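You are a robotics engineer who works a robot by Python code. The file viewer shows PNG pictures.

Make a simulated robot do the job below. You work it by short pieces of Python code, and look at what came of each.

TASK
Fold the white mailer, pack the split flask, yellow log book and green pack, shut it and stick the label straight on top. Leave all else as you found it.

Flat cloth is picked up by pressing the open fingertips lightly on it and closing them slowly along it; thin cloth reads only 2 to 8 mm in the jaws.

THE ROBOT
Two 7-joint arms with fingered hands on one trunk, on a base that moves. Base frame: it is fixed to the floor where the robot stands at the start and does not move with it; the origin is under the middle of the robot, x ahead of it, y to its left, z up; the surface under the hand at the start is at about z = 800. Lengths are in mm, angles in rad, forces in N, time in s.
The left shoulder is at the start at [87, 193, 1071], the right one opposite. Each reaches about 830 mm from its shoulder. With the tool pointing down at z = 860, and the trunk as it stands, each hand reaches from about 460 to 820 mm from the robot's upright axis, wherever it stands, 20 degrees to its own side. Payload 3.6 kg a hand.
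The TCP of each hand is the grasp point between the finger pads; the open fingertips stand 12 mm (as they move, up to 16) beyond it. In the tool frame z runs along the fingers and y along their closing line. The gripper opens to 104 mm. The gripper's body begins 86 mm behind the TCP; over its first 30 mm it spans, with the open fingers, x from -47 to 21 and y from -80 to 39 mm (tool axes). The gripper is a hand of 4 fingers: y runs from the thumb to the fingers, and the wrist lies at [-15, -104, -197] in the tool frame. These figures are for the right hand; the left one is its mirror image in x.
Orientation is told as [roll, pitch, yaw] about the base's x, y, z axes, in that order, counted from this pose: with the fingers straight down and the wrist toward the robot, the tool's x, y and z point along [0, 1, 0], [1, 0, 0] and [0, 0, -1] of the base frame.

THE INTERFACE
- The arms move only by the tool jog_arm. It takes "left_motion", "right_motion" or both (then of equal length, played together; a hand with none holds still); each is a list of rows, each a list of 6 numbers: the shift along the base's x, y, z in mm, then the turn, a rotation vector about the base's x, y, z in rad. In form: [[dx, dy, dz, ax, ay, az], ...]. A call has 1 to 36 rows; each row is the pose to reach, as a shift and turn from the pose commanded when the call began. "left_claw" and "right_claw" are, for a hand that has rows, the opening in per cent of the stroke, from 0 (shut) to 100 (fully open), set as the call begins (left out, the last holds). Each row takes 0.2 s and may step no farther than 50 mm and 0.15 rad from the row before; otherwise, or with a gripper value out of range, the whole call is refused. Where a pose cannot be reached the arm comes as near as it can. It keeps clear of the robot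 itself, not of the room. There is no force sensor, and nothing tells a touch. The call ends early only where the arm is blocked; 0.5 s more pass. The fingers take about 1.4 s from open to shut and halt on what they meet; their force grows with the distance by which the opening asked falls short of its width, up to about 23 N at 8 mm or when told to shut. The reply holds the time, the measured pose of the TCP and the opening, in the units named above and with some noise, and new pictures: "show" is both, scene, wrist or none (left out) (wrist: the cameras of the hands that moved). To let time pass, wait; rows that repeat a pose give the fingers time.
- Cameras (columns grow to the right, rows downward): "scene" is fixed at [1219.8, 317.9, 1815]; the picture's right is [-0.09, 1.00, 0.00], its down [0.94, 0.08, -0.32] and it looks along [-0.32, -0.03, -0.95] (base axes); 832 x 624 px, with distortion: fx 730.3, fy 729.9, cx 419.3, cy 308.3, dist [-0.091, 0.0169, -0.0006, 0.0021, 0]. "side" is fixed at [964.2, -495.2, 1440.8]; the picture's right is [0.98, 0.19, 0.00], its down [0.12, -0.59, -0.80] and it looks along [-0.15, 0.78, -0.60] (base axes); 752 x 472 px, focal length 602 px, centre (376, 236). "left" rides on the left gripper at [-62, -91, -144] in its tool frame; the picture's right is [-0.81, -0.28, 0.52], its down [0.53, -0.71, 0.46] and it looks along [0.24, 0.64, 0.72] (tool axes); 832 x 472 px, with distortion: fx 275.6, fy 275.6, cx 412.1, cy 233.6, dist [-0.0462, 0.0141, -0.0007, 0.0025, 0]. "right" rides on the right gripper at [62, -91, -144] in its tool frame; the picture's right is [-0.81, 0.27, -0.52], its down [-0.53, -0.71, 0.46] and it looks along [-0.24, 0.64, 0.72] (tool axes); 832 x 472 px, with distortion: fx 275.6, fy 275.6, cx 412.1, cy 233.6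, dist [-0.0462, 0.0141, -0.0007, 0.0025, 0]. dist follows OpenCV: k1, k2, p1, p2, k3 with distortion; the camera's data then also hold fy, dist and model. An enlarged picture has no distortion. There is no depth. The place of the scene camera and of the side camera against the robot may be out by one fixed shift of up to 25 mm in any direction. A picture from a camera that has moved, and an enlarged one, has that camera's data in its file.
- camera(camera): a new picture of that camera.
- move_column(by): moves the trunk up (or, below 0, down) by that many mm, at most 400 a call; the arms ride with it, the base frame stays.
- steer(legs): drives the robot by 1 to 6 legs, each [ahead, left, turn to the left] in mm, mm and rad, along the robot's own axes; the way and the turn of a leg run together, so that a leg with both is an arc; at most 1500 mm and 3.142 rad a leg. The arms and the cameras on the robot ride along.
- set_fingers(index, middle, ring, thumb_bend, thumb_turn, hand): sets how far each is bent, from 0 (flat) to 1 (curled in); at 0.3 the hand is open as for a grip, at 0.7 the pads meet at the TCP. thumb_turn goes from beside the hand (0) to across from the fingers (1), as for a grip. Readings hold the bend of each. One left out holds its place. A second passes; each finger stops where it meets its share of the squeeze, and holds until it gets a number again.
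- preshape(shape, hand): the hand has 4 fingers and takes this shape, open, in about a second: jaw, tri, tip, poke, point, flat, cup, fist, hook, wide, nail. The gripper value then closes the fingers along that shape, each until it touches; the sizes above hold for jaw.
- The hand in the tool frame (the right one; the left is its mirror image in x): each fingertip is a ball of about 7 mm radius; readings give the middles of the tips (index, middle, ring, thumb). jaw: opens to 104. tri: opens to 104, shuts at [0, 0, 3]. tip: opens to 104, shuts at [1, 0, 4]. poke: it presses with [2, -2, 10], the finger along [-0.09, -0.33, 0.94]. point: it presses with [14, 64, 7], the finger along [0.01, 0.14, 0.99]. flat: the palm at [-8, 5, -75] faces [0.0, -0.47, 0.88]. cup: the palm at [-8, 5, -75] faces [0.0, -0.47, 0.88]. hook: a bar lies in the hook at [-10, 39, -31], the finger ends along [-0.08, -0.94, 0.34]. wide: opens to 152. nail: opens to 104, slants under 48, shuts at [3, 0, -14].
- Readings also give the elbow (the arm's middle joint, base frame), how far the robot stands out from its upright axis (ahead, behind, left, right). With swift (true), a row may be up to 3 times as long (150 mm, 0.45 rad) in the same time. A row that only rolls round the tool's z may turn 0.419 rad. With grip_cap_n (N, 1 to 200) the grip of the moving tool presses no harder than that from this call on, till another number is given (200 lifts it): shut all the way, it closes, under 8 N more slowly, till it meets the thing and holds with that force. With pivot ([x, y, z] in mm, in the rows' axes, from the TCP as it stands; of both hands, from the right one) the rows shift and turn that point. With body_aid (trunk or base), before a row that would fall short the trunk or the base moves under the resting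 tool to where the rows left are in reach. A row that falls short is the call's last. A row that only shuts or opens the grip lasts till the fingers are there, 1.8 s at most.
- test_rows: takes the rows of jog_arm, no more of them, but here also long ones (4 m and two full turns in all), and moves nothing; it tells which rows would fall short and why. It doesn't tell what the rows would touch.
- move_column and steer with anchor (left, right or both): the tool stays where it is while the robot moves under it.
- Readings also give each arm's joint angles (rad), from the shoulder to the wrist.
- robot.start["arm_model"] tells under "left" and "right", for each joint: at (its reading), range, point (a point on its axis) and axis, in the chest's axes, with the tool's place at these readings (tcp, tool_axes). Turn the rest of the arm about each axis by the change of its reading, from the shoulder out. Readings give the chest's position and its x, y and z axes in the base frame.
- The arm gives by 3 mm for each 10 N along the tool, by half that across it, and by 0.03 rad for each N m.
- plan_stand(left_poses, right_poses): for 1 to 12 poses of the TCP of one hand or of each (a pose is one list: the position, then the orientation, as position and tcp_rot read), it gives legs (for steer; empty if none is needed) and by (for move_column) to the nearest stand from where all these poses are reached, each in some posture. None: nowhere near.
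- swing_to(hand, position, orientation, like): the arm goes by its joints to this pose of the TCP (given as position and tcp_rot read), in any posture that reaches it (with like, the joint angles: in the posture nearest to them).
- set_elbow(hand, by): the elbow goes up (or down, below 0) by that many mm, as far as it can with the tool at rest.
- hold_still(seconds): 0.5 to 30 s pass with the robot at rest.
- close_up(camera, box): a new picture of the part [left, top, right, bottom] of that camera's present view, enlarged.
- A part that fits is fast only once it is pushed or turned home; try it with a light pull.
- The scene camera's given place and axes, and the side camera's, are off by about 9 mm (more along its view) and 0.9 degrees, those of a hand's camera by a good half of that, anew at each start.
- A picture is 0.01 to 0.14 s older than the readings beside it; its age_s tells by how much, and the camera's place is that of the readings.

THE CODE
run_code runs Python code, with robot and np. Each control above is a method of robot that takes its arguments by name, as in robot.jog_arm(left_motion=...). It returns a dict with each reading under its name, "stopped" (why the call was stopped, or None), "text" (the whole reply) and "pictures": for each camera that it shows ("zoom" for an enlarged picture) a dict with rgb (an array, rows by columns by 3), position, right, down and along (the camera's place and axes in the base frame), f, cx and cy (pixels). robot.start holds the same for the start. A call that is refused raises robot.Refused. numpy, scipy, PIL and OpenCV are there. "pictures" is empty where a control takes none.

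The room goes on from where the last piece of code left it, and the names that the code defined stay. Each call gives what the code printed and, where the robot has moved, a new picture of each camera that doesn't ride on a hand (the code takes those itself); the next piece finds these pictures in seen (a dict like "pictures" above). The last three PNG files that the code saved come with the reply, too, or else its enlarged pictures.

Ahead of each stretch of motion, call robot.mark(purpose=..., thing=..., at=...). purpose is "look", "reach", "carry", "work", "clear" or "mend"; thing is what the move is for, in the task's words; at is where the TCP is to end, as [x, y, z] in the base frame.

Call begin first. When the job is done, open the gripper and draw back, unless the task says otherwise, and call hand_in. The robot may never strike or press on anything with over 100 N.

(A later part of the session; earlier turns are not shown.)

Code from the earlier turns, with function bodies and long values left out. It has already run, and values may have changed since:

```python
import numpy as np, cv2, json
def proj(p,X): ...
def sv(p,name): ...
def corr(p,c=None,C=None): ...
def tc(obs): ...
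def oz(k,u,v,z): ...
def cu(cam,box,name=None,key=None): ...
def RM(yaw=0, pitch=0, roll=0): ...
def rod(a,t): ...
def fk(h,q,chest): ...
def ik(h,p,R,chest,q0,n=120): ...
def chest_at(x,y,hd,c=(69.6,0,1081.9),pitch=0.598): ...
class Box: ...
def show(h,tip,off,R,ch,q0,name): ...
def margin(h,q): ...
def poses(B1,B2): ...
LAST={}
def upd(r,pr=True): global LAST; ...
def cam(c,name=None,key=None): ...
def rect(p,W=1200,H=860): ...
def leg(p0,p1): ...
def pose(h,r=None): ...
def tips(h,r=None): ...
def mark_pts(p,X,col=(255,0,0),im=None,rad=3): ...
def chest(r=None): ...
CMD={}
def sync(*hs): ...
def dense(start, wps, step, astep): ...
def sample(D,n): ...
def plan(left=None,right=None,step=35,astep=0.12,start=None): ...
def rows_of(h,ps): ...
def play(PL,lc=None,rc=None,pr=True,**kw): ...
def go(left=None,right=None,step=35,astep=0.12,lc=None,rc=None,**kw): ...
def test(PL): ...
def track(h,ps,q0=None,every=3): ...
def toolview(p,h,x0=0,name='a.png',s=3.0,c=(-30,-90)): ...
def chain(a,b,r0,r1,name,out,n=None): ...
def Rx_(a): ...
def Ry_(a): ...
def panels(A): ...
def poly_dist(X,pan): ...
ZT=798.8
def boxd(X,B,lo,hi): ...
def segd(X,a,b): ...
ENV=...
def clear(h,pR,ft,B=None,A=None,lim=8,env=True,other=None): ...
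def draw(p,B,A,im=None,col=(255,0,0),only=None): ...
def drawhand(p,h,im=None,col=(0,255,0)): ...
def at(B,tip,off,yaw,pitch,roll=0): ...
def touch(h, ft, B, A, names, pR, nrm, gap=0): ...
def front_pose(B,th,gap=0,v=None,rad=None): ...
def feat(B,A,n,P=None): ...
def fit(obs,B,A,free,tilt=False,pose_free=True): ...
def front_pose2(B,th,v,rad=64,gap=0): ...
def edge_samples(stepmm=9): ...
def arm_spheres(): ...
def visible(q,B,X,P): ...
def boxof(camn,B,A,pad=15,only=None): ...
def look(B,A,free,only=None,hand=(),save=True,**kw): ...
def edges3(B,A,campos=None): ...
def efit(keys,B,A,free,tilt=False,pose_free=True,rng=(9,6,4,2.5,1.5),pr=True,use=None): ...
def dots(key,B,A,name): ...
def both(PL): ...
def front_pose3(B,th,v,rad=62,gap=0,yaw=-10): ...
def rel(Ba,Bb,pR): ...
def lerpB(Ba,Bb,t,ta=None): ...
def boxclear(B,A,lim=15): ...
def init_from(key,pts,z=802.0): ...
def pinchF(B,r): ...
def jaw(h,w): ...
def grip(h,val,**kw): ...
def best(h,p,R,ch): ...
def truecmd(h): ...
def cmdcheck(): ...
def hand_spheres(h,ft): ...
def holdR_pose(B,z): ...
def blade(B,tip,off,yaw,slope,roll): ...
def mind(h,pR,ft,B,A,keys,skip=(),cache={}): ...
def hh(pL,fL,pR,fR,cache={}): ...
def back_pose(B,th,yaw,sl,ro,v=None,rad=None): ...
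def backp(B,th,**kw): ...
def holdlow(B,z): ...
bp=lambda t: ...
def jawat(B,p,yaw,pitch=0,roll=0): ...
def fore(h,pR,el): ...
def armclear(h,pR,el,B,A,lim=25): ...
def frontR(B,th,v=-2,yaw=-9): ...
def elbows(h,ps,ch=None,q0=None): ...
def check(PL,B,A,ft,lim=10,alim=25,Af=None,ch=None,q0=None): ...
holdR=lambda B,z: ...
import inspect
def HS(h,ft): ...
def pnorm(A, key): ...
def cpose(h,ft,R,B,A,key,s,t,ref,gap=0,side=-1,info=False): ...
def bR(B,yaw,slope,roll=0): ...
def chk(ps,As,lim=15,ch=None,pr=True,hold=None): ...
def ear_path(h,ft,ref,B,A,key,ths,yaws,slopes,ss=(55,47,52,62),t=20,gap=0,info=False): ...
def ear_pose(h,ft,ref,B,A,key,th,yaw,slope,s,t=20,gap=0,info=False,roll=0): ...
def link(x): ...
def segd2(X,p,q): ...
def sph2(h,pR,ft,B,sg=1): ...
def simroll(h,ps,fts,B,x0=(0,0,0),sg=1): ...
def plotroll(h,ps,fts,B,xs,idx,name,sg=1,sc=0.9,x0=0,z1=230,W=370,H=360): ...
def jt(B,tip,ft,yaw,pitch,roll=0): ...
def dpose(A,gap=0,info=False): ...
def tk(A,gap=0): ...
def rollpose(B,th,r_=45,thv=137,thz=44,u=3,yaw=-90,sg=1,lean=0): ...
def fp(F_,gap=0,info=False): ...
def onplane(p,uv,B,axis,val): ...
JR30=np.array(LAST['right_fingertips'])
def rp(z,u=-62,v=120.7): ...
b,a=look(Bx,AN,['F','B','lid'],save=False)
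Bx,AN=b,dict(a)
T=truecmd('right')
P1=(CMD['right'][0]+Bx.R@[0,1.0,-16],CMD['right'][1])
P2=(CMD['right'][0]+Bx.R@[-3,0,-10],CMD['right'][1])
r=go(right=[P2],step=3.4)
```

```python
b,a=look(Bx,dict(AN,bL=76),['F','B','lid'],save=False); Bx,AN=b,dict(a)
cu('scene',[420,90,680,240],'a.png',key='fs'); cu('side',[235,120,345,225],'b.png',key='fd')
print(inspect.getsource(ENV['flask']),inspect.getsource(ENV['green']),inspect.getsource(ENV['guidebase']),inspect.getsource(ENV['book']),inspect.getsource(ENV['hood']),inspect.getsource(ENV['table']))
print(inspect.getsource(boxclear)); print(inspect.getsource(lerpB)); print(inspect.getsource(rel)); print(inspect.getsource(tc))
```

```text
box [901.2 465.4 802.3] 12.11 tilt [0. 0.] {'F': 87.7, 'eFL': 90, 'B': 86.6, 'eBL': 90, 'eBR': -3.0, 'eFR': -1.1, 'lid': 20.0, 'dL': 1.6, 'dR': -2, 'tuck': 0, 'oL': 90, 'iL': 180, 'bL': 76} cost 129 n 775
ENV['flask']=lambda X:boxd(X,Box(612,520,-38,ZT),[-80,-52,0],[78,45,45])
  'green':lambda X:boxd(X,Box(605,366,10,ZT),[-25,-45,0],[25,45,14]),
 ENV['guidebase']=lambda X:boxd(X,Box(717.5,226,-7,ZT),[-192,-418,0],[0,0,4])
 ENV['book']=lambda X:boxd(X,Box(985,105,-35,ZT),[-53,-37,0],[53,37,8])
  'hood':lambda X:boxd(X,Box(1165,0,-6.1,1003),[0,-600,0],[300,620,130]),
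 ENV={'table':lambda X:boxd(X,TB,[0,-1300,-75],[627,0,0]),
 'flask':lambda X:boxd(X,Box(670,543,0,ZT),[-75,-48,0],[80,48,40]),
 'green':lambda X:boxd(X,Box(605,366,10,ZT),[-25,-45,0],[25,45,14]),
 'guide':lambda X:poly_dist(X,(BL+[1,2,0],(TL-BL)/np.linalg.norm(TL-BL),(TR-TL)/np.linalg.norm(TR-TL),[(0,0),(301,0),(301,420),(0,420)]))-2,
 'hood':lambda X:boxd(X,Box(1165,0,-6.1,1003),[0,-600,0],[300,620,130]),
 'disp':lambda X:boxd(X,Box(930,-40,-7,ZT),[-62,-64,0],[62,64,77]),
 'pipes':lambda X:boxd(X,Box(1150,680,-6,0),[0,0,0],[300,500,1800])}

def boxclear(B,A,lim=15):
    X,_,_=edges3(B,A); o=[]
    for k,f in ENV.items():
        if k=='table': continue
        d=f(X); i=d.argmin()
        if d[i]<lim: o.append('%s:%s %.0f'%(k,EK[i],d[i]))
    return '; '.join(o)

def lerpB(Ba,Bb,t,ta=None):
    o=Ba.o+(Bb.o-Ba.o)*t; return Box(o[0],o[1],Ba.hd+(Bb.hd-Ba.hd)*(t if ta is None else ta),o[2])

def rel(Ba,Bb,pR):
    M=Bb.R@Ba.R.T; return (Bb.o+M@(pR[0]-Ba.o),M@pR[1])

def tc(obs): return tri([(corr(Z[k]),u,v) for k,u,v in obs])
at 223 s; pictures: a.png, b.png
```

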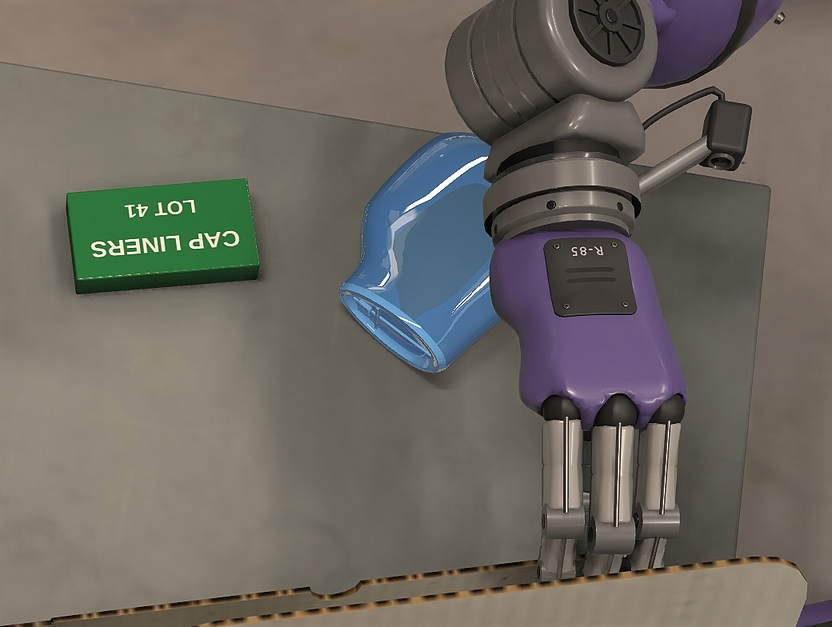

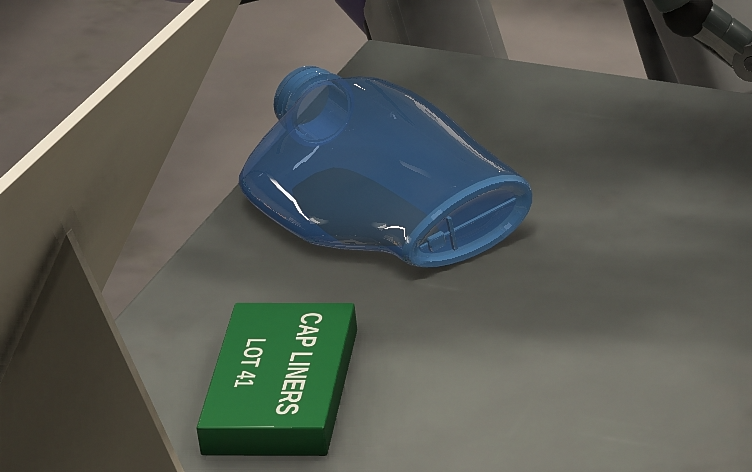

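```python
print(tc([('fs',341,294),('fd',409,259)]),tc([('fs',442,372),('fd',532,190)]),oz('fs',440,133,815),oz('fd',240,180,815),oz('fd',385,80,820))
FRb=np.array([[10.9,96.4,-24.1],[-10.7,105.7,-20.1],[-32.3,97.1,-24.3],[3.9,24.4,-15.2]])
JRr=jaw('right',64.5); J3=jaw('left',3)
A4=dict(AN,lid=2,F=89,B=86.5)
def edge_v(B,u):
    v=np.linspace(-320,0,321); X=np.array([B.w(u,t,0) for t in v]); m=X[:,1]<667-0.106*(X[:,0]-546); return v[m.argmax()]
def evalB(B,ch=None,pr=False):
    ch=ch or chest(); RP=[]
    for th,yaw,s_ in ((0,90,55),(45,93,47),(95,96,54),(135,105,60),(172,117,68)): RP.append(ear_pose('right',FRb,FRb[1],B,A4,'eFR',th,yaw,50,s_,t=18)[0])
    for th,yaw,sl,s_ in ((0,100,42,55),(45,97,45,47),(95,90,50,54),(135,82,50,60),(172,73,50,68)): RP.append(ear_pose('right',FRb,FRb[1],B,A4,'eBR',th,yaw,sl,s_,t=20)[0])
    RP+=[at(B,[0,-v,z],JRr[1],90,p) for v,z,p in ((326,20,40),(320,-60,40),(240,-70,42),(195,15,48),(150,85,46),(105,130,44),(76,96,40))]
    RP+=[rollpose(B,th,thz=z,u=0,sg=-1)[0] for th,z in ((130,41),(180,34))]
    LP=[jawat(B,[-81,40,50],0,-5),jawat(B,[-81,40,50],0,15),at(B,[-62,-121,90],jaw('left',31)[0],5,42)]
    o=[]
    for h,ps in (('right',RP),('left',LP)):
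        q=np.array(LAST[h+'_joint angles']); ext=[];err=[];E=[];Wd=[];Q=[]
        for p,R in ps:
            for k in range(2): q,e,an,P=ik(h,p,R,ch,q)
            ext.append(np.linalg.norm(P[5]-P[1])); err.append(e); E.append(P[3]); Wd.append(P[5]); Q.append(q)
        o.append((np.round(ext),np.round(err),np.array(E),np.array(Wd),np.array(Q)))
    return RP,LP,o
for c in ((920,520,-130),(900,520,-140),(930,515,-145)):
    B_=Box(*c,802.3); RP,LP,o=evalB(B_); print(c,'edge at v',[edge_v(B_,u) for u in(-81,-30,0,30,81)],boxclear(B_,A4,30))
    print('  R ext',o[0][0],'err',o[0][1].max(),'wrist-axis',np.linalg.norm(o[0][3][:,:2]-[553.5,1037],axis=1).round()); print('  L ext',o[1][0],'err',o[1][1],'elbow',o[1][2].round().tolist())
    print('  env',[(i,s) for i,s in enumerate(clear('right',p,FRb if i<10 else JRr,lim=8) for i,p in enumerate(RP)) if s])
```

```text
(array([632.4, 453.6, 810.4]), [0.4049042481375163, 0.40490424813771947]) (array([675.3, 501.8, 820.4]), [1.4814011199994992, 1.4814011199994908]) [540.9 498.7 815. ] [541.7 497.  815. ] [580.4 589.2 820. ]
(920, 520, -130) edge at v [np.float64(-70.0), np.float64(-146.0), np.float64(-191.0), np.float64(-235.0), np.float64(-311.0)] 
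  R ext [294. 276. 305. 343. 384. 268. 259. 299. 335. 371. 273. 352. 380. 336. 290. 283. 319. 327. 339.] err 0.0 wrist-axis [279. 304. 362. 410. 454. 396. 365. 378. 401. 432. 171. 173. 210. 238. 273. 311. 340. 372. 393.]
  L ext [600. 593. 441.] err [0. 0. 0.] elbow [[938.0, 868.0, 1099.0], [973.0, 913.0, 1062.0], [997.0, 1110.0, 964.0]]
  env [(5, 'flask:ring2 6'), (12, 'table:ring2 7')]
(900, 520, -140) edge at v [np.float64(-72.0), np.float64(-125.0), np.float64(-156.0), np.float64(-187.0), np.float64(-240.0)] 
  R ext [325. 292. 304. 333. 369. 242. 242. 287. 326. 361. 296. 370. 391. 345. 296. 285. 318. 323. 333.] err 21.0 wrist-axis [283. 289. 338. 385. 429. 342. 318. 346. 376. 411.  88.  92. 154. 191. 235. 279. 311. 347. 369.]
  L ext [602. 602. 601.] err [ 17.  19. 286.] elbow [[921.0, 855.0, 1103.0], [944.0, 878.0, 1079.0], [822.0, 806.0, 1145.0]]
  env []
(930, 515, -145) edge at v [np.float64(-76.0), np.float64(-120.0), np.float64(-146.0), np.float64(-172.0), np.float64(-217.0)] 
  R ext [381. 342. 345. 368. 400. 242. 259. 322. 362. 396. 329. 397. 418. 376. 333. 324. 354. 360. 370.] err 11.0 wrist-axis [327. 319. 358. 400. 444. 316. 309. 357. 393. 430.  78.  84. 162. 202. 249. 295. 328. 365. 387.]
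  L ext [602. 602. 601.] err [ 50.  57. 269.] elbow [[930.0, 861.0, 1103.0], [951.0, 883.0, 1082.0], [818.0, 810.0, 1099.0]]
  env []
at 223 s; pictures: none, as the robot has not moved
```

```python
ENV['flask']=lambda X:boxd(X,Box(654,477.5,138,ZT),[-3,-48,0],[150,48,42])
def wristof(h,pR): return pR[0]+pR[1]@np.array([-15 if h=='right' else 15,-104,-197.])
B0=Box(0,0,0,802.3); RP0,LP0,_=evalB(B0)
WR=np.array([wristof('right',p) for p in RP0]); WL=np.array([wristof('left',p) for p in LP0])
WR=np.delete(WR,[10,11],0)
shL=np.array([69.5,193,1156]); shR=np.array([69.5,-193,1156])
def rz(d): return rod(np.array([0,0,1.]),np.radians(d))
res=[]
for bh in (-125,-130,-135,-140,-150,-160):
  for cx in (860,890,920,950):
    for ve in (165,185):
      d=rz(bh)@[0,-1,0]; 
      # centre y such that the edge crosses u=0 at v=-ve
      cy=667-0.106*(cx+d[0]*ve-546)-d[1]*ve; B_=Box(cx,cy,bh,802.3)
      if boxclear(B_,A4,25): continue
      wr=WR@rz(bh).T+[cx,cy,0]; wl=WL@rz(bh).T+[cx,cy,0]
      for sx in range(440,761,40):
        for dy in (0,30,60,90):
          sy=max(667-0.106*(sx-546)+362,0)+dy if sx>=560 else 667+np.sqrt(max(362**2-(sx-546)**2,0))+dy
          for sh in (-50,-60,-70,-80,-90):
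            R_=rz(sh); c=np.array([sx,sy,0]); er=np.linalg.norm(wr-(c+R_@shR),axis=1); el=np.linalg.norm(wl-(c+R_@shL),axis=1)
            ax=np.linalg.norm((wr-c)[:,:2],axis=1).min()
            m=min(er.min()-255,600-er.max(),600-el.max(),el.min()-255,ax-240)
            res.append((round(m),bh,cx,round(cy),ve,sx,round(sy),sh,round(er.min()),round(el.max()),round(ax),round((c+R_@shL)[0])))
res.sort(reverse=True)
for bh in (-125,-130,-135,-140,-150,-160):
    for t in [t for t in res if t[1]==bh][:4]: print(t)
```

```text
(72, -125, 920, 537, 185, 600, 1113, -80, 361, 516, 312, 802)
(71, -125, 890, 540, 185, 560, 1118, -80, 369, 522, 311, 762)
(67, -125, 950, 534, 185, 640, 1109, -80, 352, 510, 307, 842)
(67, -125, 860, 544, 185, 520, 1118, -80, 376, 525, 307, 722)
(55, -130, 950, 520, 185, 680, 1105, -80, 337, 515, 295, 882)
(55, -130, 950, 520, 185, 680, 1105, -90, 366, 489, 295, 873)
(54, -130, 920, 523, 185, 640, 1109, -80, 345, 521, 294, 842)
(54, -130, 920, 523, 185, 640, 1109, -90, 375, 495, 294, 833)
(43, -135, 860, 517, 185, 640, 1109, -80, 315, 518, 283, 842)
(43, -135, 860, 517, 185, 640, 1109, -90, 345, 490, 283, 833)
(40, -135, 950, 507, 185, 720, 1101, -80, 323, 523, 280, 922)
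(40, -135, 950, 507, 185, 720, 1101, -90, 353, 495, 280, 913)
(33, -140, 890, 501, 185, 720, 1101, -80, 295, 525, 273, 922)
(33, -140, 890, 501, 185, 720, 1101, -90, 325, 495, 273, 913)
(31, -140, 920, 498, 185, 760, 1096, -80, 288, 522, 271, 962)
(31, -140, 920, 498, 185, 760, 1096, -90, 318, 491, 271, 953)
(5, -150, 860, 483, 185, 760, 1096, -80, 279, 555, 245, 962)
(5, -150, 860, 483, 185, 760, 1096, -90, 311, 523, 245, 953)
(-8, -150, 860, 500, 165, 760, 1096, -80, 267, 539, 232, 962)
(-8, -150, 860, 500, 165, 760, 1096, -90, 299, 507, 232, 953)
(-25, -160, 920, 478, 165, 560, 1028, -90, 372, 622, 215, 753)
(-27, -160, 890, 481, 165, 520, 1028, -90, 379, 627, 223, 713)
(-28, -160, 950, 457, 185, 600, 1023, -90, 374, 628, 215, 793)
(-28, -160, 860, 485, 165, 480, 1023, -90, 383, 628, 229, 673)
at 223 s; pictures: none, as the robot has not moved
```

```python
Rl=RM(Bx.hd-5,46)
def lp(lid,gap=0,info=False): return cpose('right',JR30,Rl,Bx,dict(AN,lid=lid),'lid',85,25,JR30[1],gap=gap,side=1,info=info)
L0=lp(20,8,True); L1=lp(20,0,True); L2=lp(10,0,True); L3=lp(0,0,True)
up=[(*rp(105),7),at(Bx,[-62,70,135],JR30[1],-5,44),L0]
JLc=np.array(LAST['left_fingertips'])
EL=check(plan(right=up,step=15),Bx,AN,{'left':JLc,'right':JR30},lim=8)
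print(clear('right',L3,JR30,Bx,dict(AN,lid=0),lim=12,other=(pose('left'),JLc)),clear('right',L1,JR30,Bx,AN,lim=12))
outp=[(*L2,8),at(Bx,[-60,20,185],JR30[1],-5,40),at(Bx,[-160,50,175],JR30[1],-5,30)]
PL=plan(right=up+[(*L1,8),(*L2,6),(*L3,5)]+outp,step=35); r_=test(PL); print(len(PL['right']))
if 'every row' in r_['text']:
    robot.mark(purpose='work',thing='white mailer: tip the lid back upright',at=[float(v) for v in L3[0]])
    r=play(PL)
    b,a=look(Bx,dict(AN,lid=2),['F','B','lid'],hand=('right',),save=False); dots('A',b,a,'a.png'); dots('B',b,a,'b.png'); cu('side',[405,150,475,172],'c.png')
```

```text
lid 20 x 26 middle2 s,t 101.0 25.0 ref [ 36.4  25.  154.8]
    lid 20 x 18 middle2 s,t 101.0 25.0 ref [ 44.1  25.  157.1]
    lid 10 x 16 middle2 s,t 102.0 25.0 ref [ 60.8  25.  163.5]
    lid 0 x 12 middle2 s,t 103.0 25.0 ref [ 78.6  25.  166.4]
0 R F:thumb_tip 8; eFL:index_tip -7; oL:index_tip -5; bL:index_tip -6; iL:index_tip -6; other:middle2 22  
1 R F:thumb_tip 7; eFL:index_tip -1; oL:index_tip -2; bL:index_tip -4; iL:index_tip -4; other:middle2 22  
2 R F:thumb_tip 7; eFL:index_tip 6; oL:index_tip 5; bL:index_tip 2; iL:index_tip 2; other:index2 22  
3 R F:thumb_tip 6; eFL:thumb_tip 7; other:index2 21  
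4 R F:thumb_tip 5; eFL:thumb_tip 8; other:index_tip 22  
5 R F:thumb_tip 5; other:index_tip 25  
14 R lid:middle2 8  
lid:middle2 -0 lid:middle2 -0
every row is in reach
right fingertips at the last pose, as now bent (base frame): [[737.0, 499.0, 979.0], [735.0, 481.0, 978.0], [735.0, 464.0, 981.0], [692.0, 487.0, 954.0]]
26
t 229.0 rows 26
  right [713.7 491.9 968.6] err [2.8 2.3 0.2] [ 0.1 -0.4 -0.1] w 31.3 bend [0.57, 0.57, 0.58, 0.58, 1.0] q [0.75, 0.94, 0.02, 1.84, 1.8, -1.09, -0.77] el [321.5, 631.0, 981.1]
box [902.8 465.5 802.3] 12.91 tilt [0. 0.] {'F': 87.8, 'eFL': 90, 'B': 85.3, 'eBL': 90, 'eBR': -3.0, 'eFR': -1.1, 'lid': 6.7, 'dL': 1.6, 'dR': -2, 'tuck': 0, 'oL': 90, 'iL': 180, 'bL': 76} cost 149 n 992
at 229 s; pictures: scene, side, a.png, b.png, c.png
```

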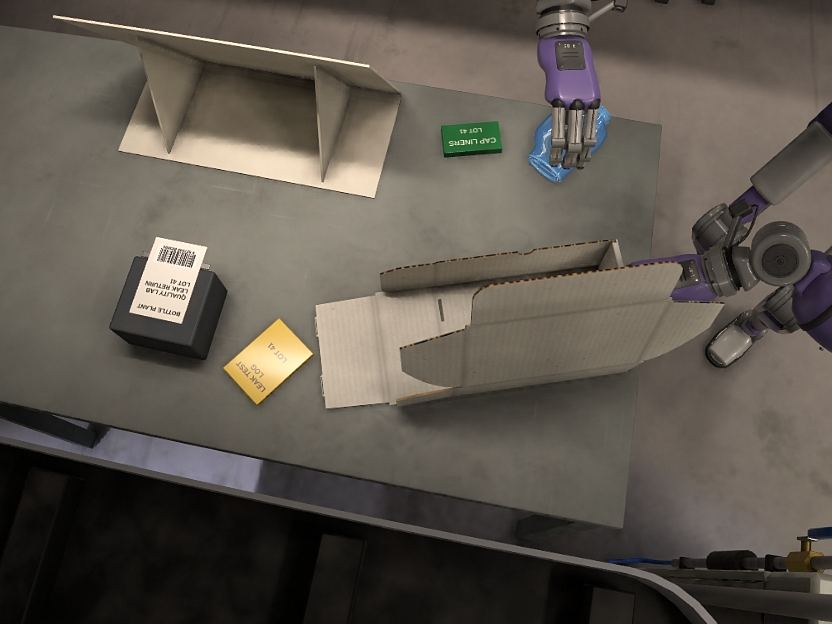

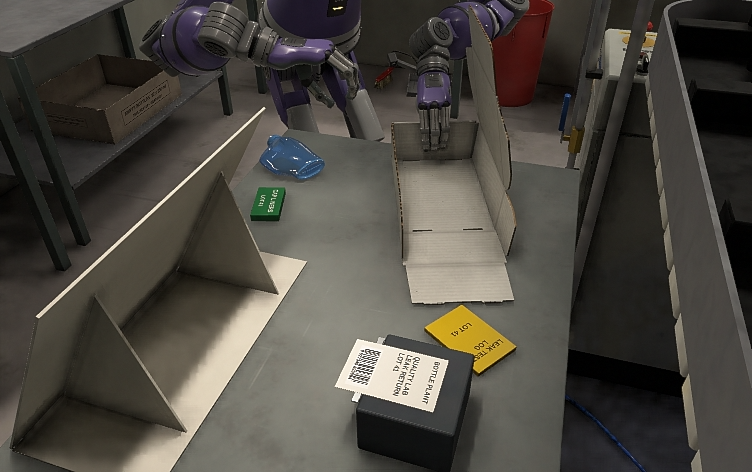

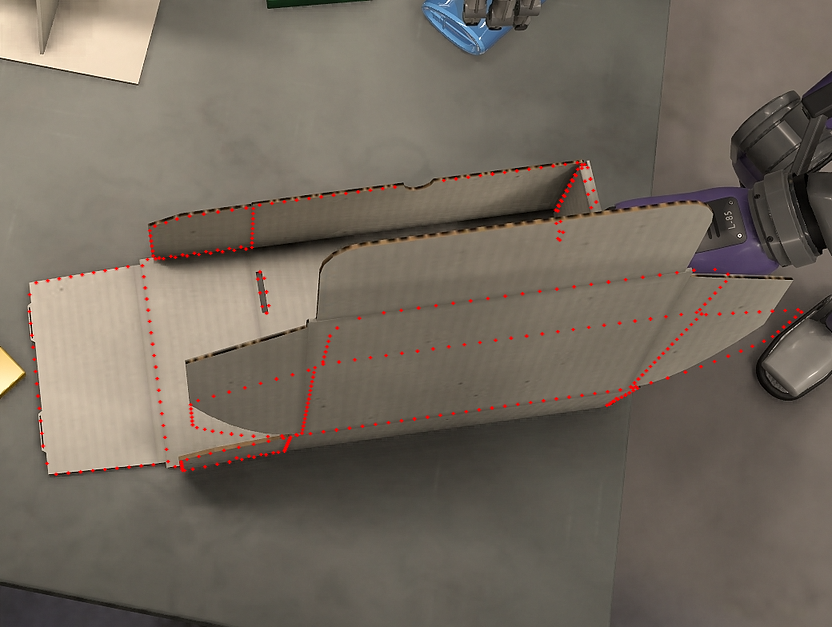

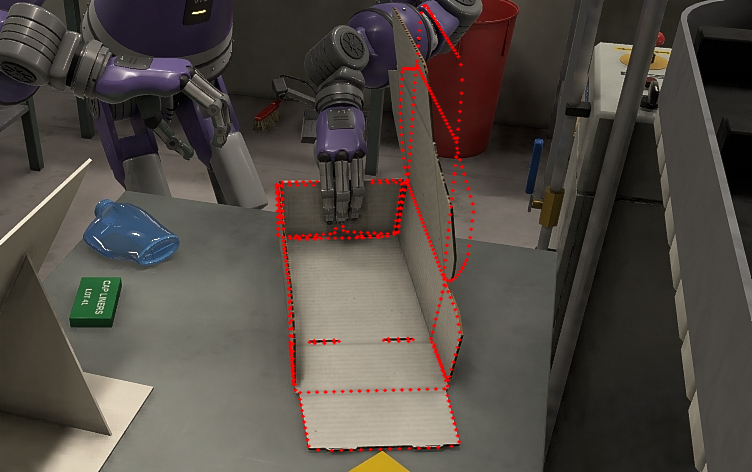

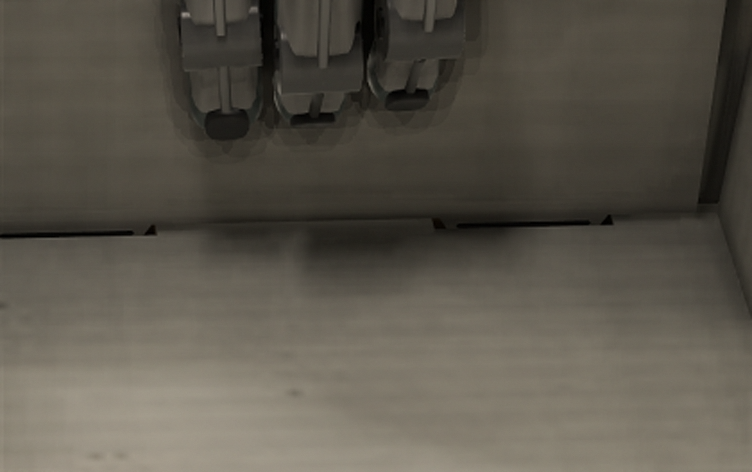

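```python
b,a=efit(['A','B','right'],b,dict(a,lid=15,B=86),['F','B','lid','dL','dR']); dots('A',b,a,'a.png'); dots('B',b,a,'b.png')
```

```text
box [902.8 465.3 802.3] 12.91 tilt [0. 0.] {'F': 87.8, 'eFL': 90, 'B': 85.0, 'eBL': 90, 'eBR': -3.0, 'eFR': -1.1, 'lid': 15.9, 'dL': 1.6, 'dR': 0.3, 'tuck': 0, 'oL': 90, 'iL': 180, 'bL': 76} cost 159 n 1012
at 229 s; pictures: a.png, b.png
```

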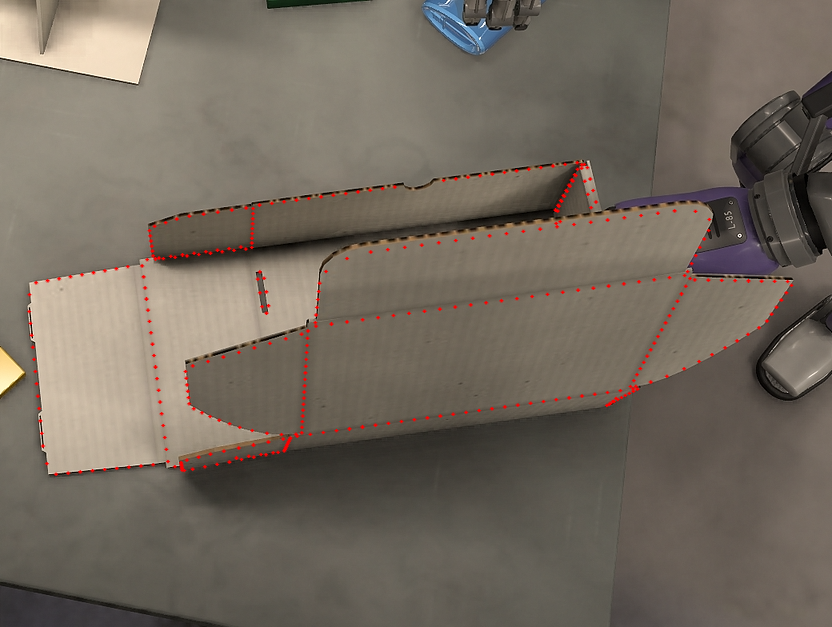

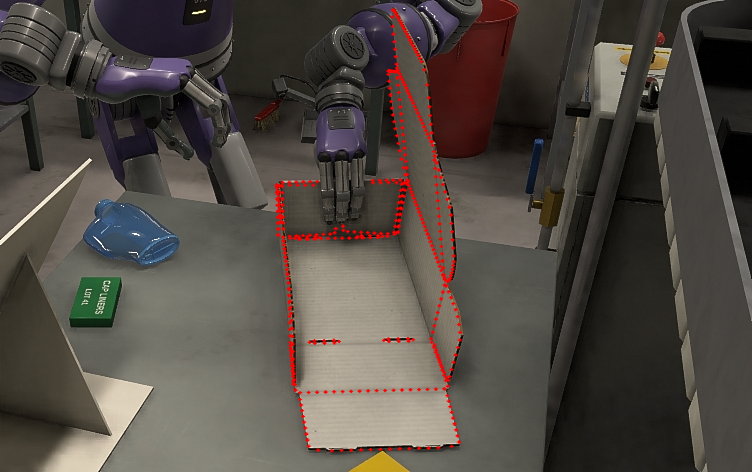

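```python
Bx,AN=b,dict(a,lid=16.5)
def lp(lid,gap=0,info=False,pitch=46): return cpose('right',JR30,RM(Bx.hd-5,pitch),Bx,dict(AN,lid=lid),'lid',92,35,JR30[1],gap=gap,side=1,info=info)
LL=[lp(x,0,True) for x in (16.5,5,-8,-20,-32)]
for x,p in zip((16.5,5,-8,-20,-32),LL): print(clear('right',p,JR30,Bx,dict(AN,lid=x),lim=12,other=(pose('left'),JLc)),boxclear(Bx,dict(AN,lid=x),30))
PL=plan(right=[lp(16.5,10)]+[(*p,11) for p in LL]+[(*p,9) for p in LL[-2:0:-1]]+[(*LL[0],12),at(Bx,[10,35,170],JR30[1],-5,44)],step=45); r_=test(PL); print(len(PL['right']))
if 'every row' in r_['text']:
    robot.mark(purpose='work',thing='white mailer: bend the lid back so it stays open',at=[float(v) for v in LL[-1][0]])
    r=play(PL)
    b,a=look(Bx,dict(AN,lid=2),['F','B','lid'],hand=('right',),save=False); dots('A',b,a,'a.png'); dots('B',b,a,'b.png'); cu('side',[405,150,475,172],'c.png')
```

```text
lid 16.5 x 17 middle2 s,t 108.0 35.0 ref [ 53.3  35.  167.5]
    lid 5 x 14 middle2 s,t 110.0 35.0 ref [ 74.7  35.  172.7]
    lid -8 x 10 index_tip s,t 91.0 53.0 ref [ 98.9  35.  172.6]
    lid -20 x 10 index_tip s,t 92.0 53.0 ref [117.7  35.  168.4]
    lid -32 x 10 index_tip s,t 92.0 53.0 ref [135.3  35.  160.4]
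lid:middle2 -0 book:iR 7
lid:middle2 -0 book:iR 7
lid:index_tip 0 (middle2 1) book:iR 7
lid:index_tip -0 book:iR 7
lid:index_tip -0 book:iR 7
every row is in reach
right fingertips at the last pose, as now bent (base frame): [[903.0, 519.0, 972.0], [905.0, 502.0, 972.0], [905.0, 485.0, 976.0], [869.0, 508.0, 940.0]]
24
t 234.2 rows 24
  right [883.7 510.2 957.2] err [-0.3 -0.4 -1.2] [-0.   0.2  0.1] w 31.6 bend [0.57, 0.57, 0.58, 0.58, 1.0] q [1.04, 0.54, -0.27, 1.6, 1.63, -0.9, -0.88] el [453.7, 628.7, 936.4]
box [904.3 466.2 802.3] 13.49 tilt [0. 0.] {'F': 87.4, 'eFL': 90, 'B': 83.9, 'eBL': 90, 'eBR': -3.0, 'eFR': -1.1, 'lid': -0.5, 'dL': 1.6, 'dR': 0.3, 'tuck': 0, 'oL': 90, 'iL': 180, 'bL': 76} cost 163 n 953
at 234 s; pictures: scene, side, a.png, b.png, c.png
```

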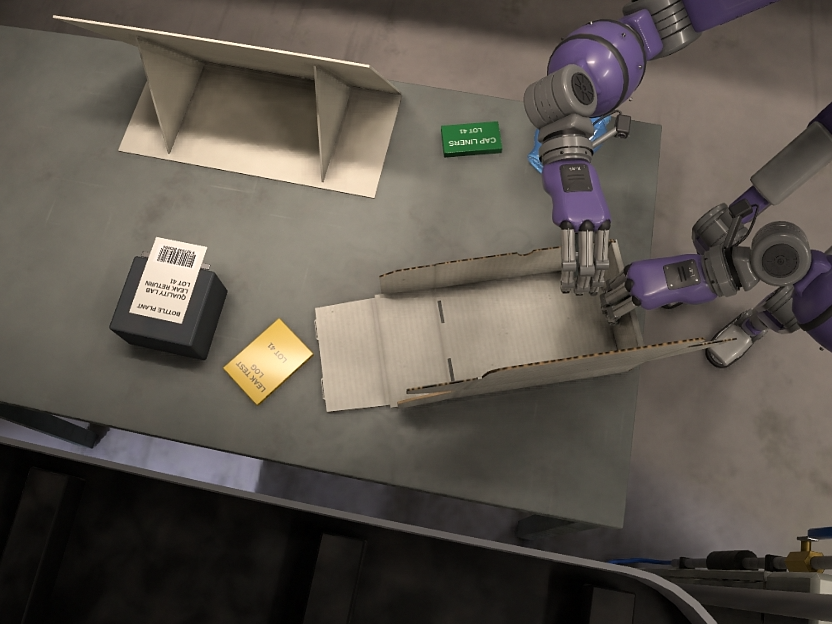

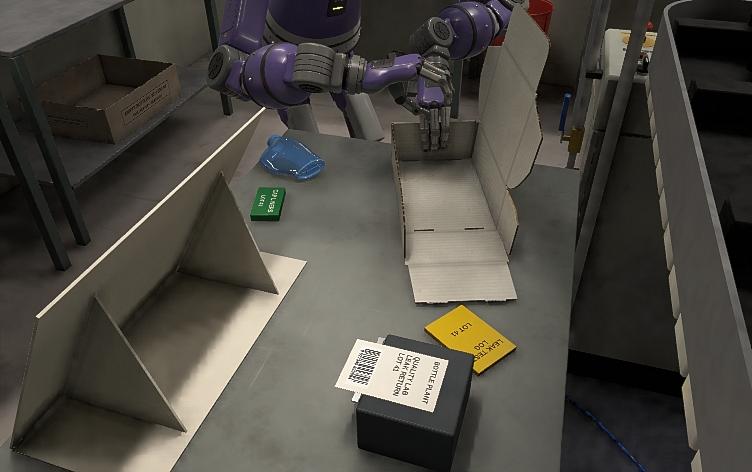

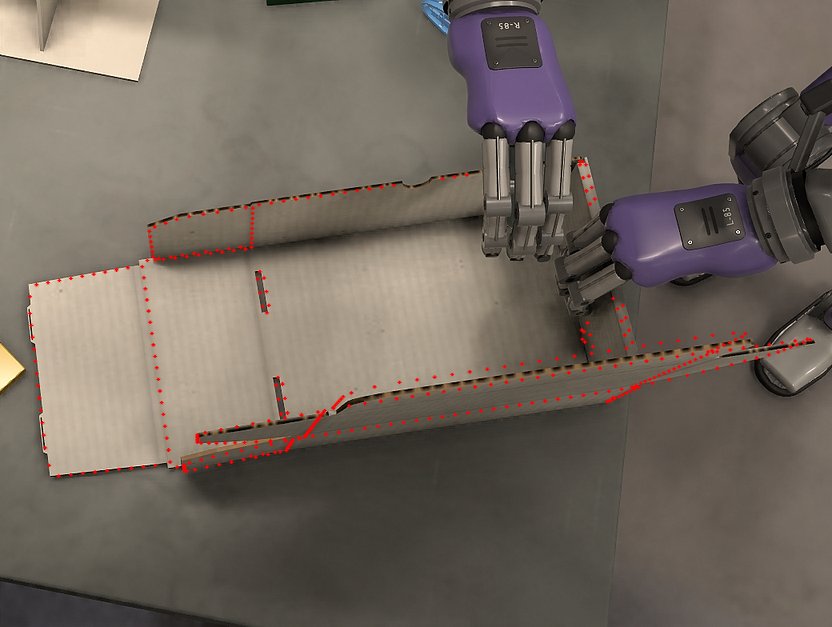

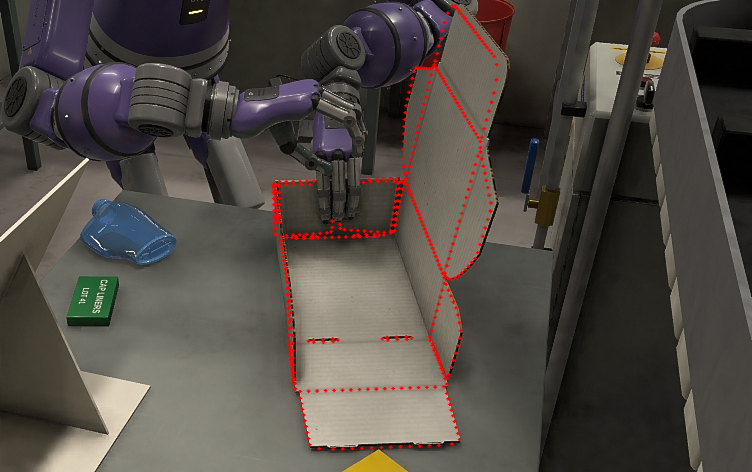

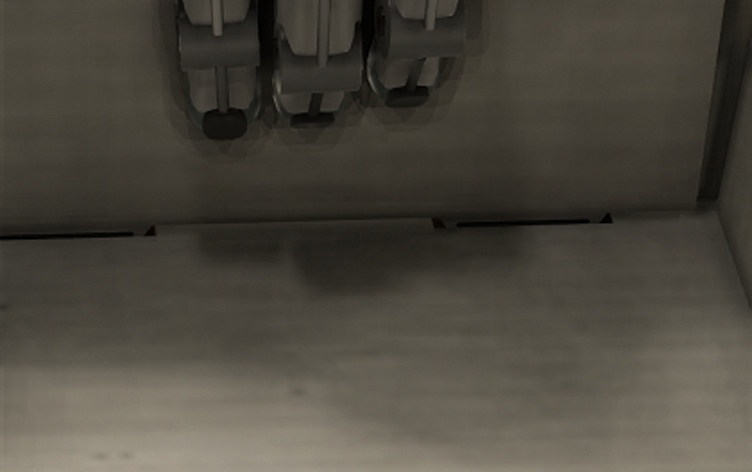

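```python
b,a=efit(['A','B','right'],b,a,['F','B','lid'],tilt=True); Bx,AN=b,dict(a)
x0=LAST['robot x, y, heading']
robot.mark(purpose='carry',thing='white mailer: step round to turn its open end to me',at=[float(v) for v in pose('left')[0]])
r=robot.steer(legs=[leg(x0,(605,1105,np.radians(-80)))],anchor='left'); upd(r); print(r['robot x, y, heading'],r['chest position'],r['left_gripper_width']); print([l for l in r['text'].split('\n') if 'allow' in l or 'stop' in l])
sync(); cmdcheck()
b,a=look(Bx,AN,['F','B','lid'],tilt=True)
```

```text
box [904.7 464.3 804.7] 13.5 tilt [-0.5 -0.6] {'F': 88.3, 'eFL': 90, 'B': 84.0, 'eBL': 90, 'eBR': -3.0, 'eFR': -1.1, 'lid': -3.2, 'dL': 1.6, 'dR': 0.3, 'tuck': 0, 'oL': 90, 'iL': 180, 'bL': 76} cost 115 n 963
t 239.2 stopped None
  left [866.4, 585.2, 835.3] [1.8, -18.4, -79.6] w 8.6 q [1.29, 0.87, -1.18, 2.05, 0.12, -1.2, 1.26] el [1053.7, 942.5, 1003.5]
  right [609.9, 486.1, 956.2] [0.2, -43.9, -23.7] w 31.6 q [1.04, 0.54, -0.27, 1.6, 1.63, -0.9, -0.88] el [307.2, 809.7, 935.7]
[609.3, 1105.2, -1.393] [617.5, 1050.4, 1164.4] 8.6
[]
left true-mine [-0.   0.9  0.3]
right true-mine [1.4 0.1 1. ]
box [905.1 465.4 804.8] 13.32 tilt [-0.4 -0.6] {'F': 88.2, 'eFL': 90, 'B': 84.1, 'eBL': 90, 'eBR': -3.0, 'eFR': -1.1, 'lid': -3.3, 'dL': 1.6, 'dR': 0.3, 'tuck': 0, 'oL': 90, 'iL': 180, 'bL': 76} cost 104 n 816
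at 239 s; pictures: scene, side, a.png, b.png
```

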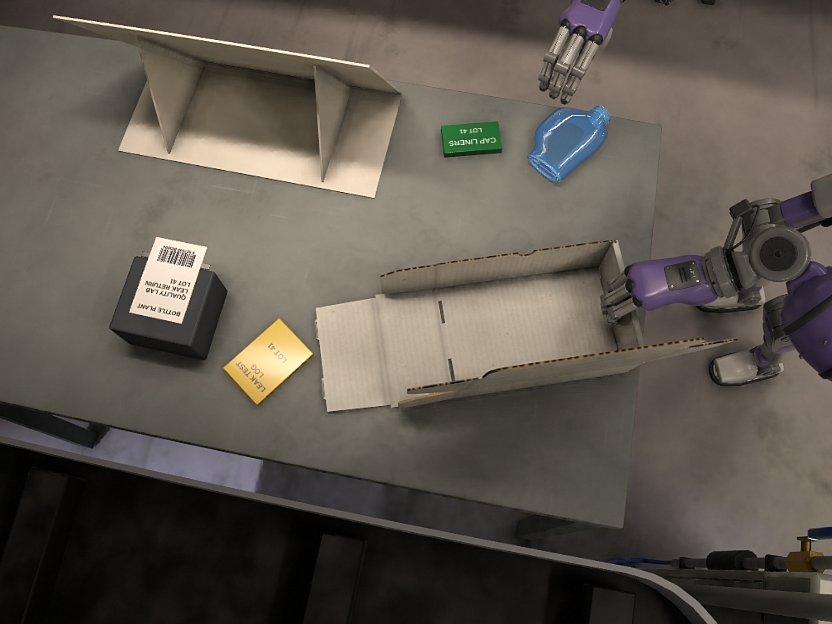

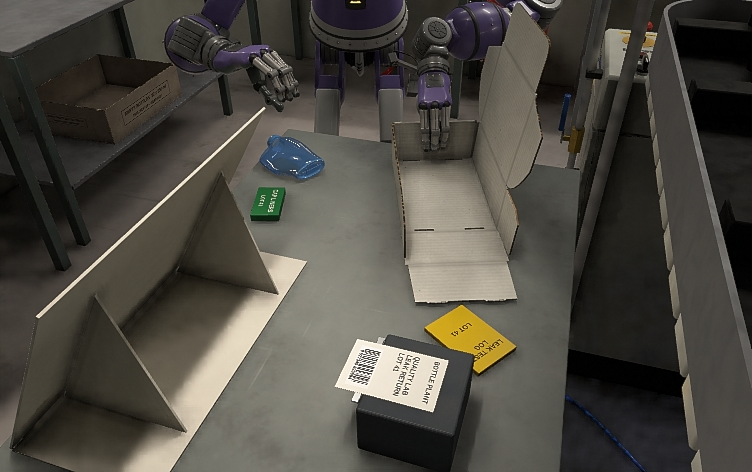

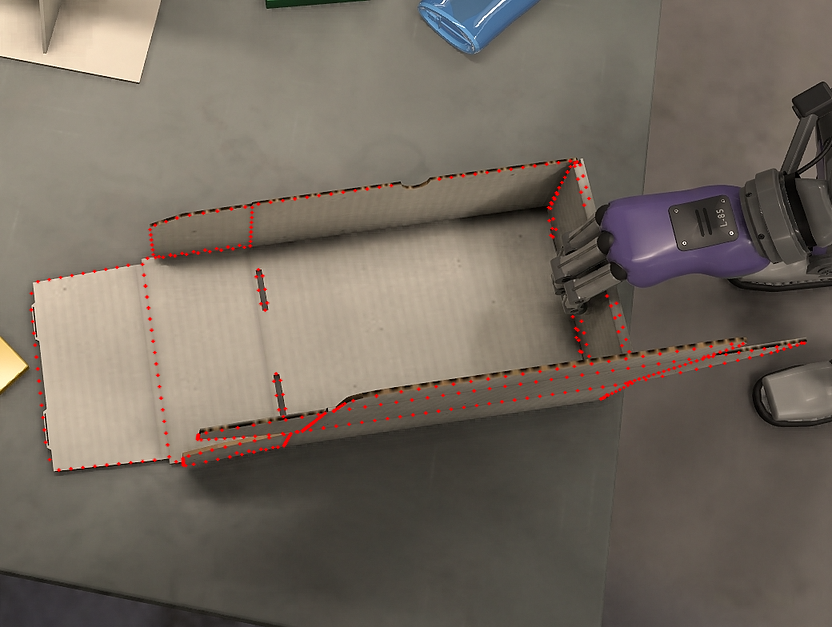

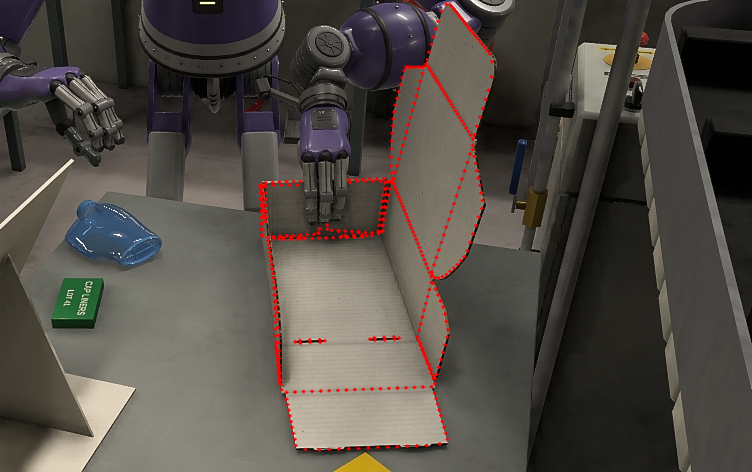

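```python
Bx,AN=b,dict(a); Bf=Box(905.1,465.4,13.32,802.3)
cu('scene',[200,300,330,420],'a.png',key='bk')
WP=[Bf,Box(912,488,5,802.3),Box(930,500,-12,802.3),Box(950,500,-32,802.3),Box(978,492,-60,802.3),Box(992,484,-80,802.3),Box(996,484,-93,802.3),Box(975,508,-110,802.3),Box(920,523,-130,802.3)]
for B1,B2 in zip(WP[:-1],WP[1:]):
    for t in (0.33,0.67,1):
        B_=lerpB(B1,B2,t); s=boxclear(B_,AN,35)
        tb=ENV['table'](np.array([B_.w(u,v,-3.6) for u in(-81,81) for v in(-126,126)])).round()
        print(B_.o[:2].round(),round(B_.hd),s,tb if tb.max()>1 else '')
```

```text
[907. 473.] 11 book:iR 13 
[910. 481.] 8 book:iR 20 
[912. 488.] 5 book:iR 26 
[918. 492.] -1 book:iR 26 
[924. 496.] -6 book:iR 27 
[930. 500.] -12  [-0.  8. -0. -0.]
[937. 500.] -19  [-0. 16. -0. -0.]
[943. 500.] -25  [-0. 22. -0. -0.]
[950. 500.] -32  [-0. 25. -0. -0.]
[959. 497.] -41  [-0. 24. -0. -0.]
[969. 495.] -51  [-0. 20. -0. -0.]
[978. 492.] -60 hood:dL 22 [-0. 11. -0. -0.]
[983. 489.] -67 hood:dL 16 [-0.  2. -0. -0.]
[987. 487.] -73 flask:iR 22; hood:dL 13 
[992. 484.] -80 flask:iR 4; hood:dL 12 
[993. 484.] -84 flask:iR 4; hood:dL 15 
[995. 484.] -89 flask:iR 6; hood:dL 20 
[996. 484.] -93 flask:iR 10; hood:dL 25 
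[989. 492.] -99 flask:iR 2 
[982. 500.] -104 flask:iR -2 
[975. 508.] -110 flask:iR 10 
[957. 513.] -117 flask:iR 30 [10. -0. -0. -0.]
[938. 518.] -123  [23. -0. -0. -0.]
[920. 523.] -130  [34. -0. -0. -0.]
at 239 s; pictures: a.png
```

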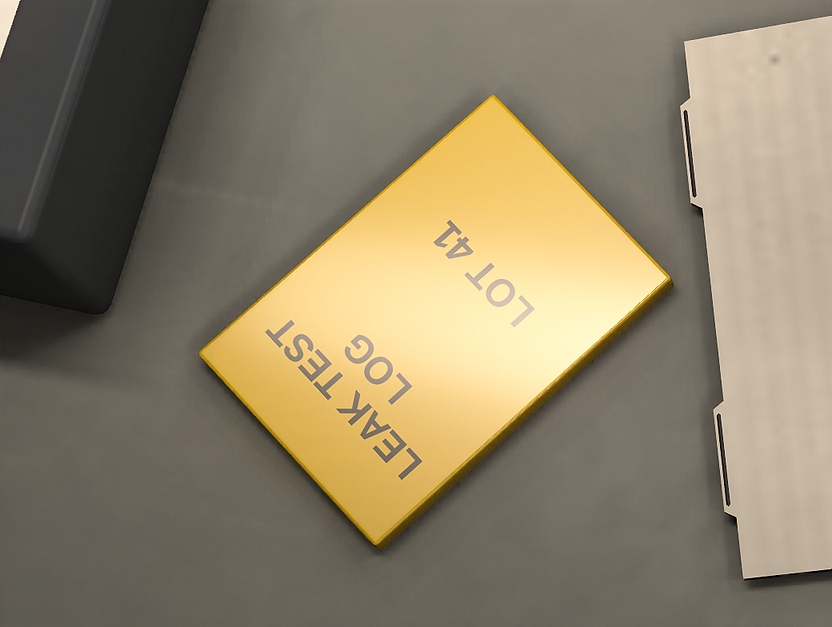

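```python
FPOLY=np.array([(631,451),(678,502),(640,552),(600,590),(572,594),(528,586),(538,495),(590,470)],float)
_fp=(np.array([0,0,815.]),np.array([1.,0,0]),np.array([0,1.,0]),[tuple(p) for p in FPOLY])
def _flask(X,_p=_fp):
    Y=X.copy(); Y[:,2]=815+np.maximum(X[:,2]-838,0); return poly_dist(Y,_p)+1.5
ENV['flask']=_flask
BK=np.array([oz('bk',*uv,806.3) for uv in ((492,96),(670,277),(375,544),(199,353))]); print(BK,BK.mean(0))
def bc(B_):
    X,_,_=edges3(B_,AN); return {k:ENV[k](X).min() for k in('flask','hood','book','guidebase','green')}
for hd in (-60,-70,-80,-90,-100,-110,-120):
    o=[]
    for cx in range(940,1021,5):
        for cy in range(480,531,10):
            d=bc(Box(cx,cy,hd,802.3)); o.append((round(min(d.values())),cx,cy))
    o.sort(reverse=True); print(hd,o[:5])
```

```text
[[ 920.6  109.7  806.3]
 [ 967.6  165.1  806.3]
 [1046.5   96.9  806.3]
 [ 999.    41.8  806.3]] [983.4 103.4 806.3]
-60 [(42, 960, 510), (41, 960, 500), (40, 960, 490), (40, 955, 500), (39, 960, 480)]
-70 [(28, 970, 480), (25, 965, 480), (24, 975, 490), (23, 975, 480), (21, 970, 490)]
-80 [(14, 995, 530), (13, 995, 520), (13, 990, 530), (12, 995, 510), (11, 995, 500)]
-90 [(21, 1000, 530), (20, 1000, 520), (19, 1000, 510), (18, 1000, 500), (18, 995, 530)]
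-100 [(29, 1010, 530), (27, 1010, 520), (27, 1010, 510), (26, 1010, 500), (26, 1005, 530)]
-110 [(55, 1005, 530), (53, 1010, 530), (52, 1010, 520), (52, 1000, 530), (49, 1005, 520)]
-120 [(91, 1000, 530), (87, 995, 530), (86, 1005, 530), (85, 1005, 520), (84, 1000, 520)]
at 239 s; pictures: none, as the robot has not moved
```

```python
G1=[rel(Bf,B_,CMD['left']) for B_ in (Box(912,488,5,802.3),Box(930,498,-12,802.3),Box(948,498,-32,802.3))]
PL=plan(left=G1,step=22,astep=0.075); EL=elbows('left',PL['left'])
for p,e in list(zip(PL['left'],EL))[::2]: print(clear('left',p,JLc,lim=30,env=True).replace('table','T'),armclear('left',p,e[0],Box(0,0,0,0),AN,50),e[0],e[1].round(2).tolist())
B2=Box(948,498,-32,802.3)
W2=[B2,Box(962,492,-58,802.3),Box(972,484,-70,802.3),Box(993,505,-80,802.3),Box(1000,512,-90,802.3),Box(1003,518,-102,802.3),Box(975,522,-116,802.3),Box(920,523,-130,802.3)]
g2=[jawat(B_,[-82,42,48],0,2) for B_ in W2]
reg=[jawat(B2,[-10,124,110],-85,12),jawat(B2,[-55,85,135],-40,6),jawat(B2,[-82,42,112],0,2),g2[0]]
PL2=plan(left=reg+g2[1:],step=25,astep=0.1,start={'left':G1[-1]}); EL2=elbows('left',PL2['left'],q0=EL[-1][1])
for p,e in list(zip(PL2['left'],EL2))[::4]: print(armclear('left',p,e[0],Box(0,0,0,0),AN,50),e[0],e[1].round(2).tolist(),round(e[2]))
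test({'left':PL['left']+PL2['left']})
```

```text
T:thumb_tip 24 ARM pipes 36 [1072.6  964.6 1017.5] [1.27, 0.96, -1.18, 2.08, 0.14, -1.09, 1.23]
T:thumb_tip 24 ARM pipes 27 [1095.7  997.8 1045.7] [1.27, 1.12, -1.19, 2.09, 0.22, -0.83, 1.14]
T:thumb_tip 24 ARM pipes 28 [1108.1 1017.4 1071. ] [1.32, 1.23, -1.24, 2.02, 0.38, -0.56, 0.96]
T:thumb_tip 24 ARM pipes 20 [1114.4 1022.6 1094.1] [1.48, 1.29, -1.42, 1.9, 0.75, -0.31, 0.57]
T:thumb_tip 24 ARM pipes 8 [1115.7 1012.8 1111.1] [1.71, 1.29, -1.66, 1.73, 1.87, -0.21, -0.58]
T:thumb_tip 24 ARM pipes 0 [1110.9 1009.4 1088.2] [1.48, 1.24, -1.32, 1.53, 2.27, -0.49, -1.13]
ARM pipes -0 [1115.1 1009.6 1110.7] [1.68, 1.28, -1.5, 1.6, 2.16, -0.47, -0.91] 0
ARM pipes 6 [1118.2 1010.1 1146.7] [2.05, 1.3, -1.73, 1.83, 1.42, -0.56, 0.14] 0
ARM pipes 2 [1110.8  978.8 1150. ] [2.07, 1.2, -1.7, 2.01, 0.88, -0.92, 1.0] 0
ARM pipes 22 [1085.6  917.6 1151.6] [2.08, 0.99, -1.69, 2.01, 0.79, -1.34, 1.48] 0
 [1041.6  855.8 1153. ] [2.09, 0.75, -1.73, 1.86, 0.87, -1.62, 1.87] 0
 [1024.7  842.2 1114.5] [1.94, 0.67, -1.74, 1.75, 0.78, -1.6, 1.98] 0
ARM pipes 35 [1074.8  903.5 1116.9] [1.92, 0.92, -1.72, 1.85, 0.69, -1.26, 1.56] 0
ARM pipes 3 [1104.6  963.1 1128.1] [1.94, 1.14, -1.75, 1.75, 0.89, -0.8, 0.95] 0
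ARM pipes 3 [1107.7  971.4 1131.2] [1.96, 1.17, -1.76, 1.48, 1.62, -0.59, -0.1] 0
ARM pipes 16 [1089.3  929.9 1116.3] [1.88, 1.02, -1.63, 1.26, 2.01, -0.77, -0.78] 0
every row is in reach
left fingertips at the last pose, as now bent (base frame): [[993.0, 555.0, 847.0], [1005.0, 545.0, 848.0], [1019.0, 534.0, 851.0], [1011.0, 567.0, 848.0]]
at 239 s; pictures: scene, side
```

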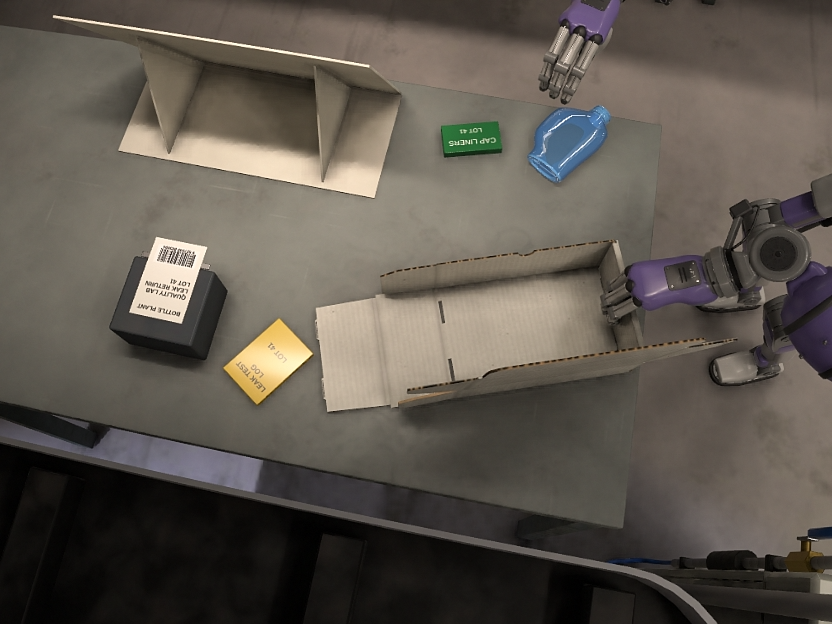

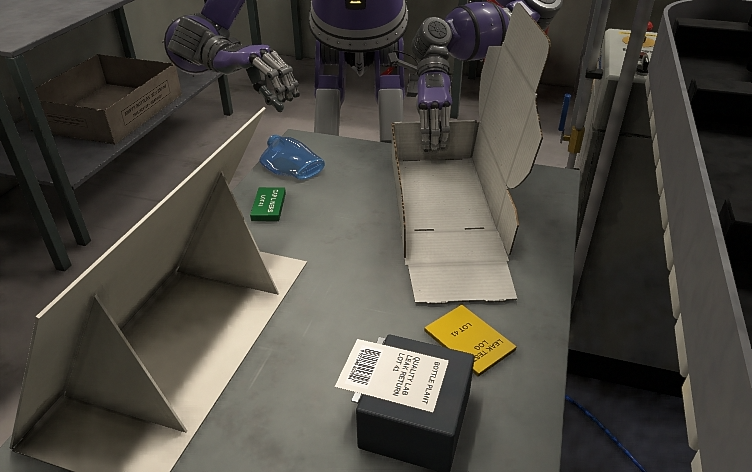

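```python
cam('right','a.png','rr'); cu('side',[520,0,752,230],'b.png','sp'); cu('scene',[640,480,832,624],'c.png','cp')
```

```text
at 239 s; pictures: a.png, b.png, c.png
```

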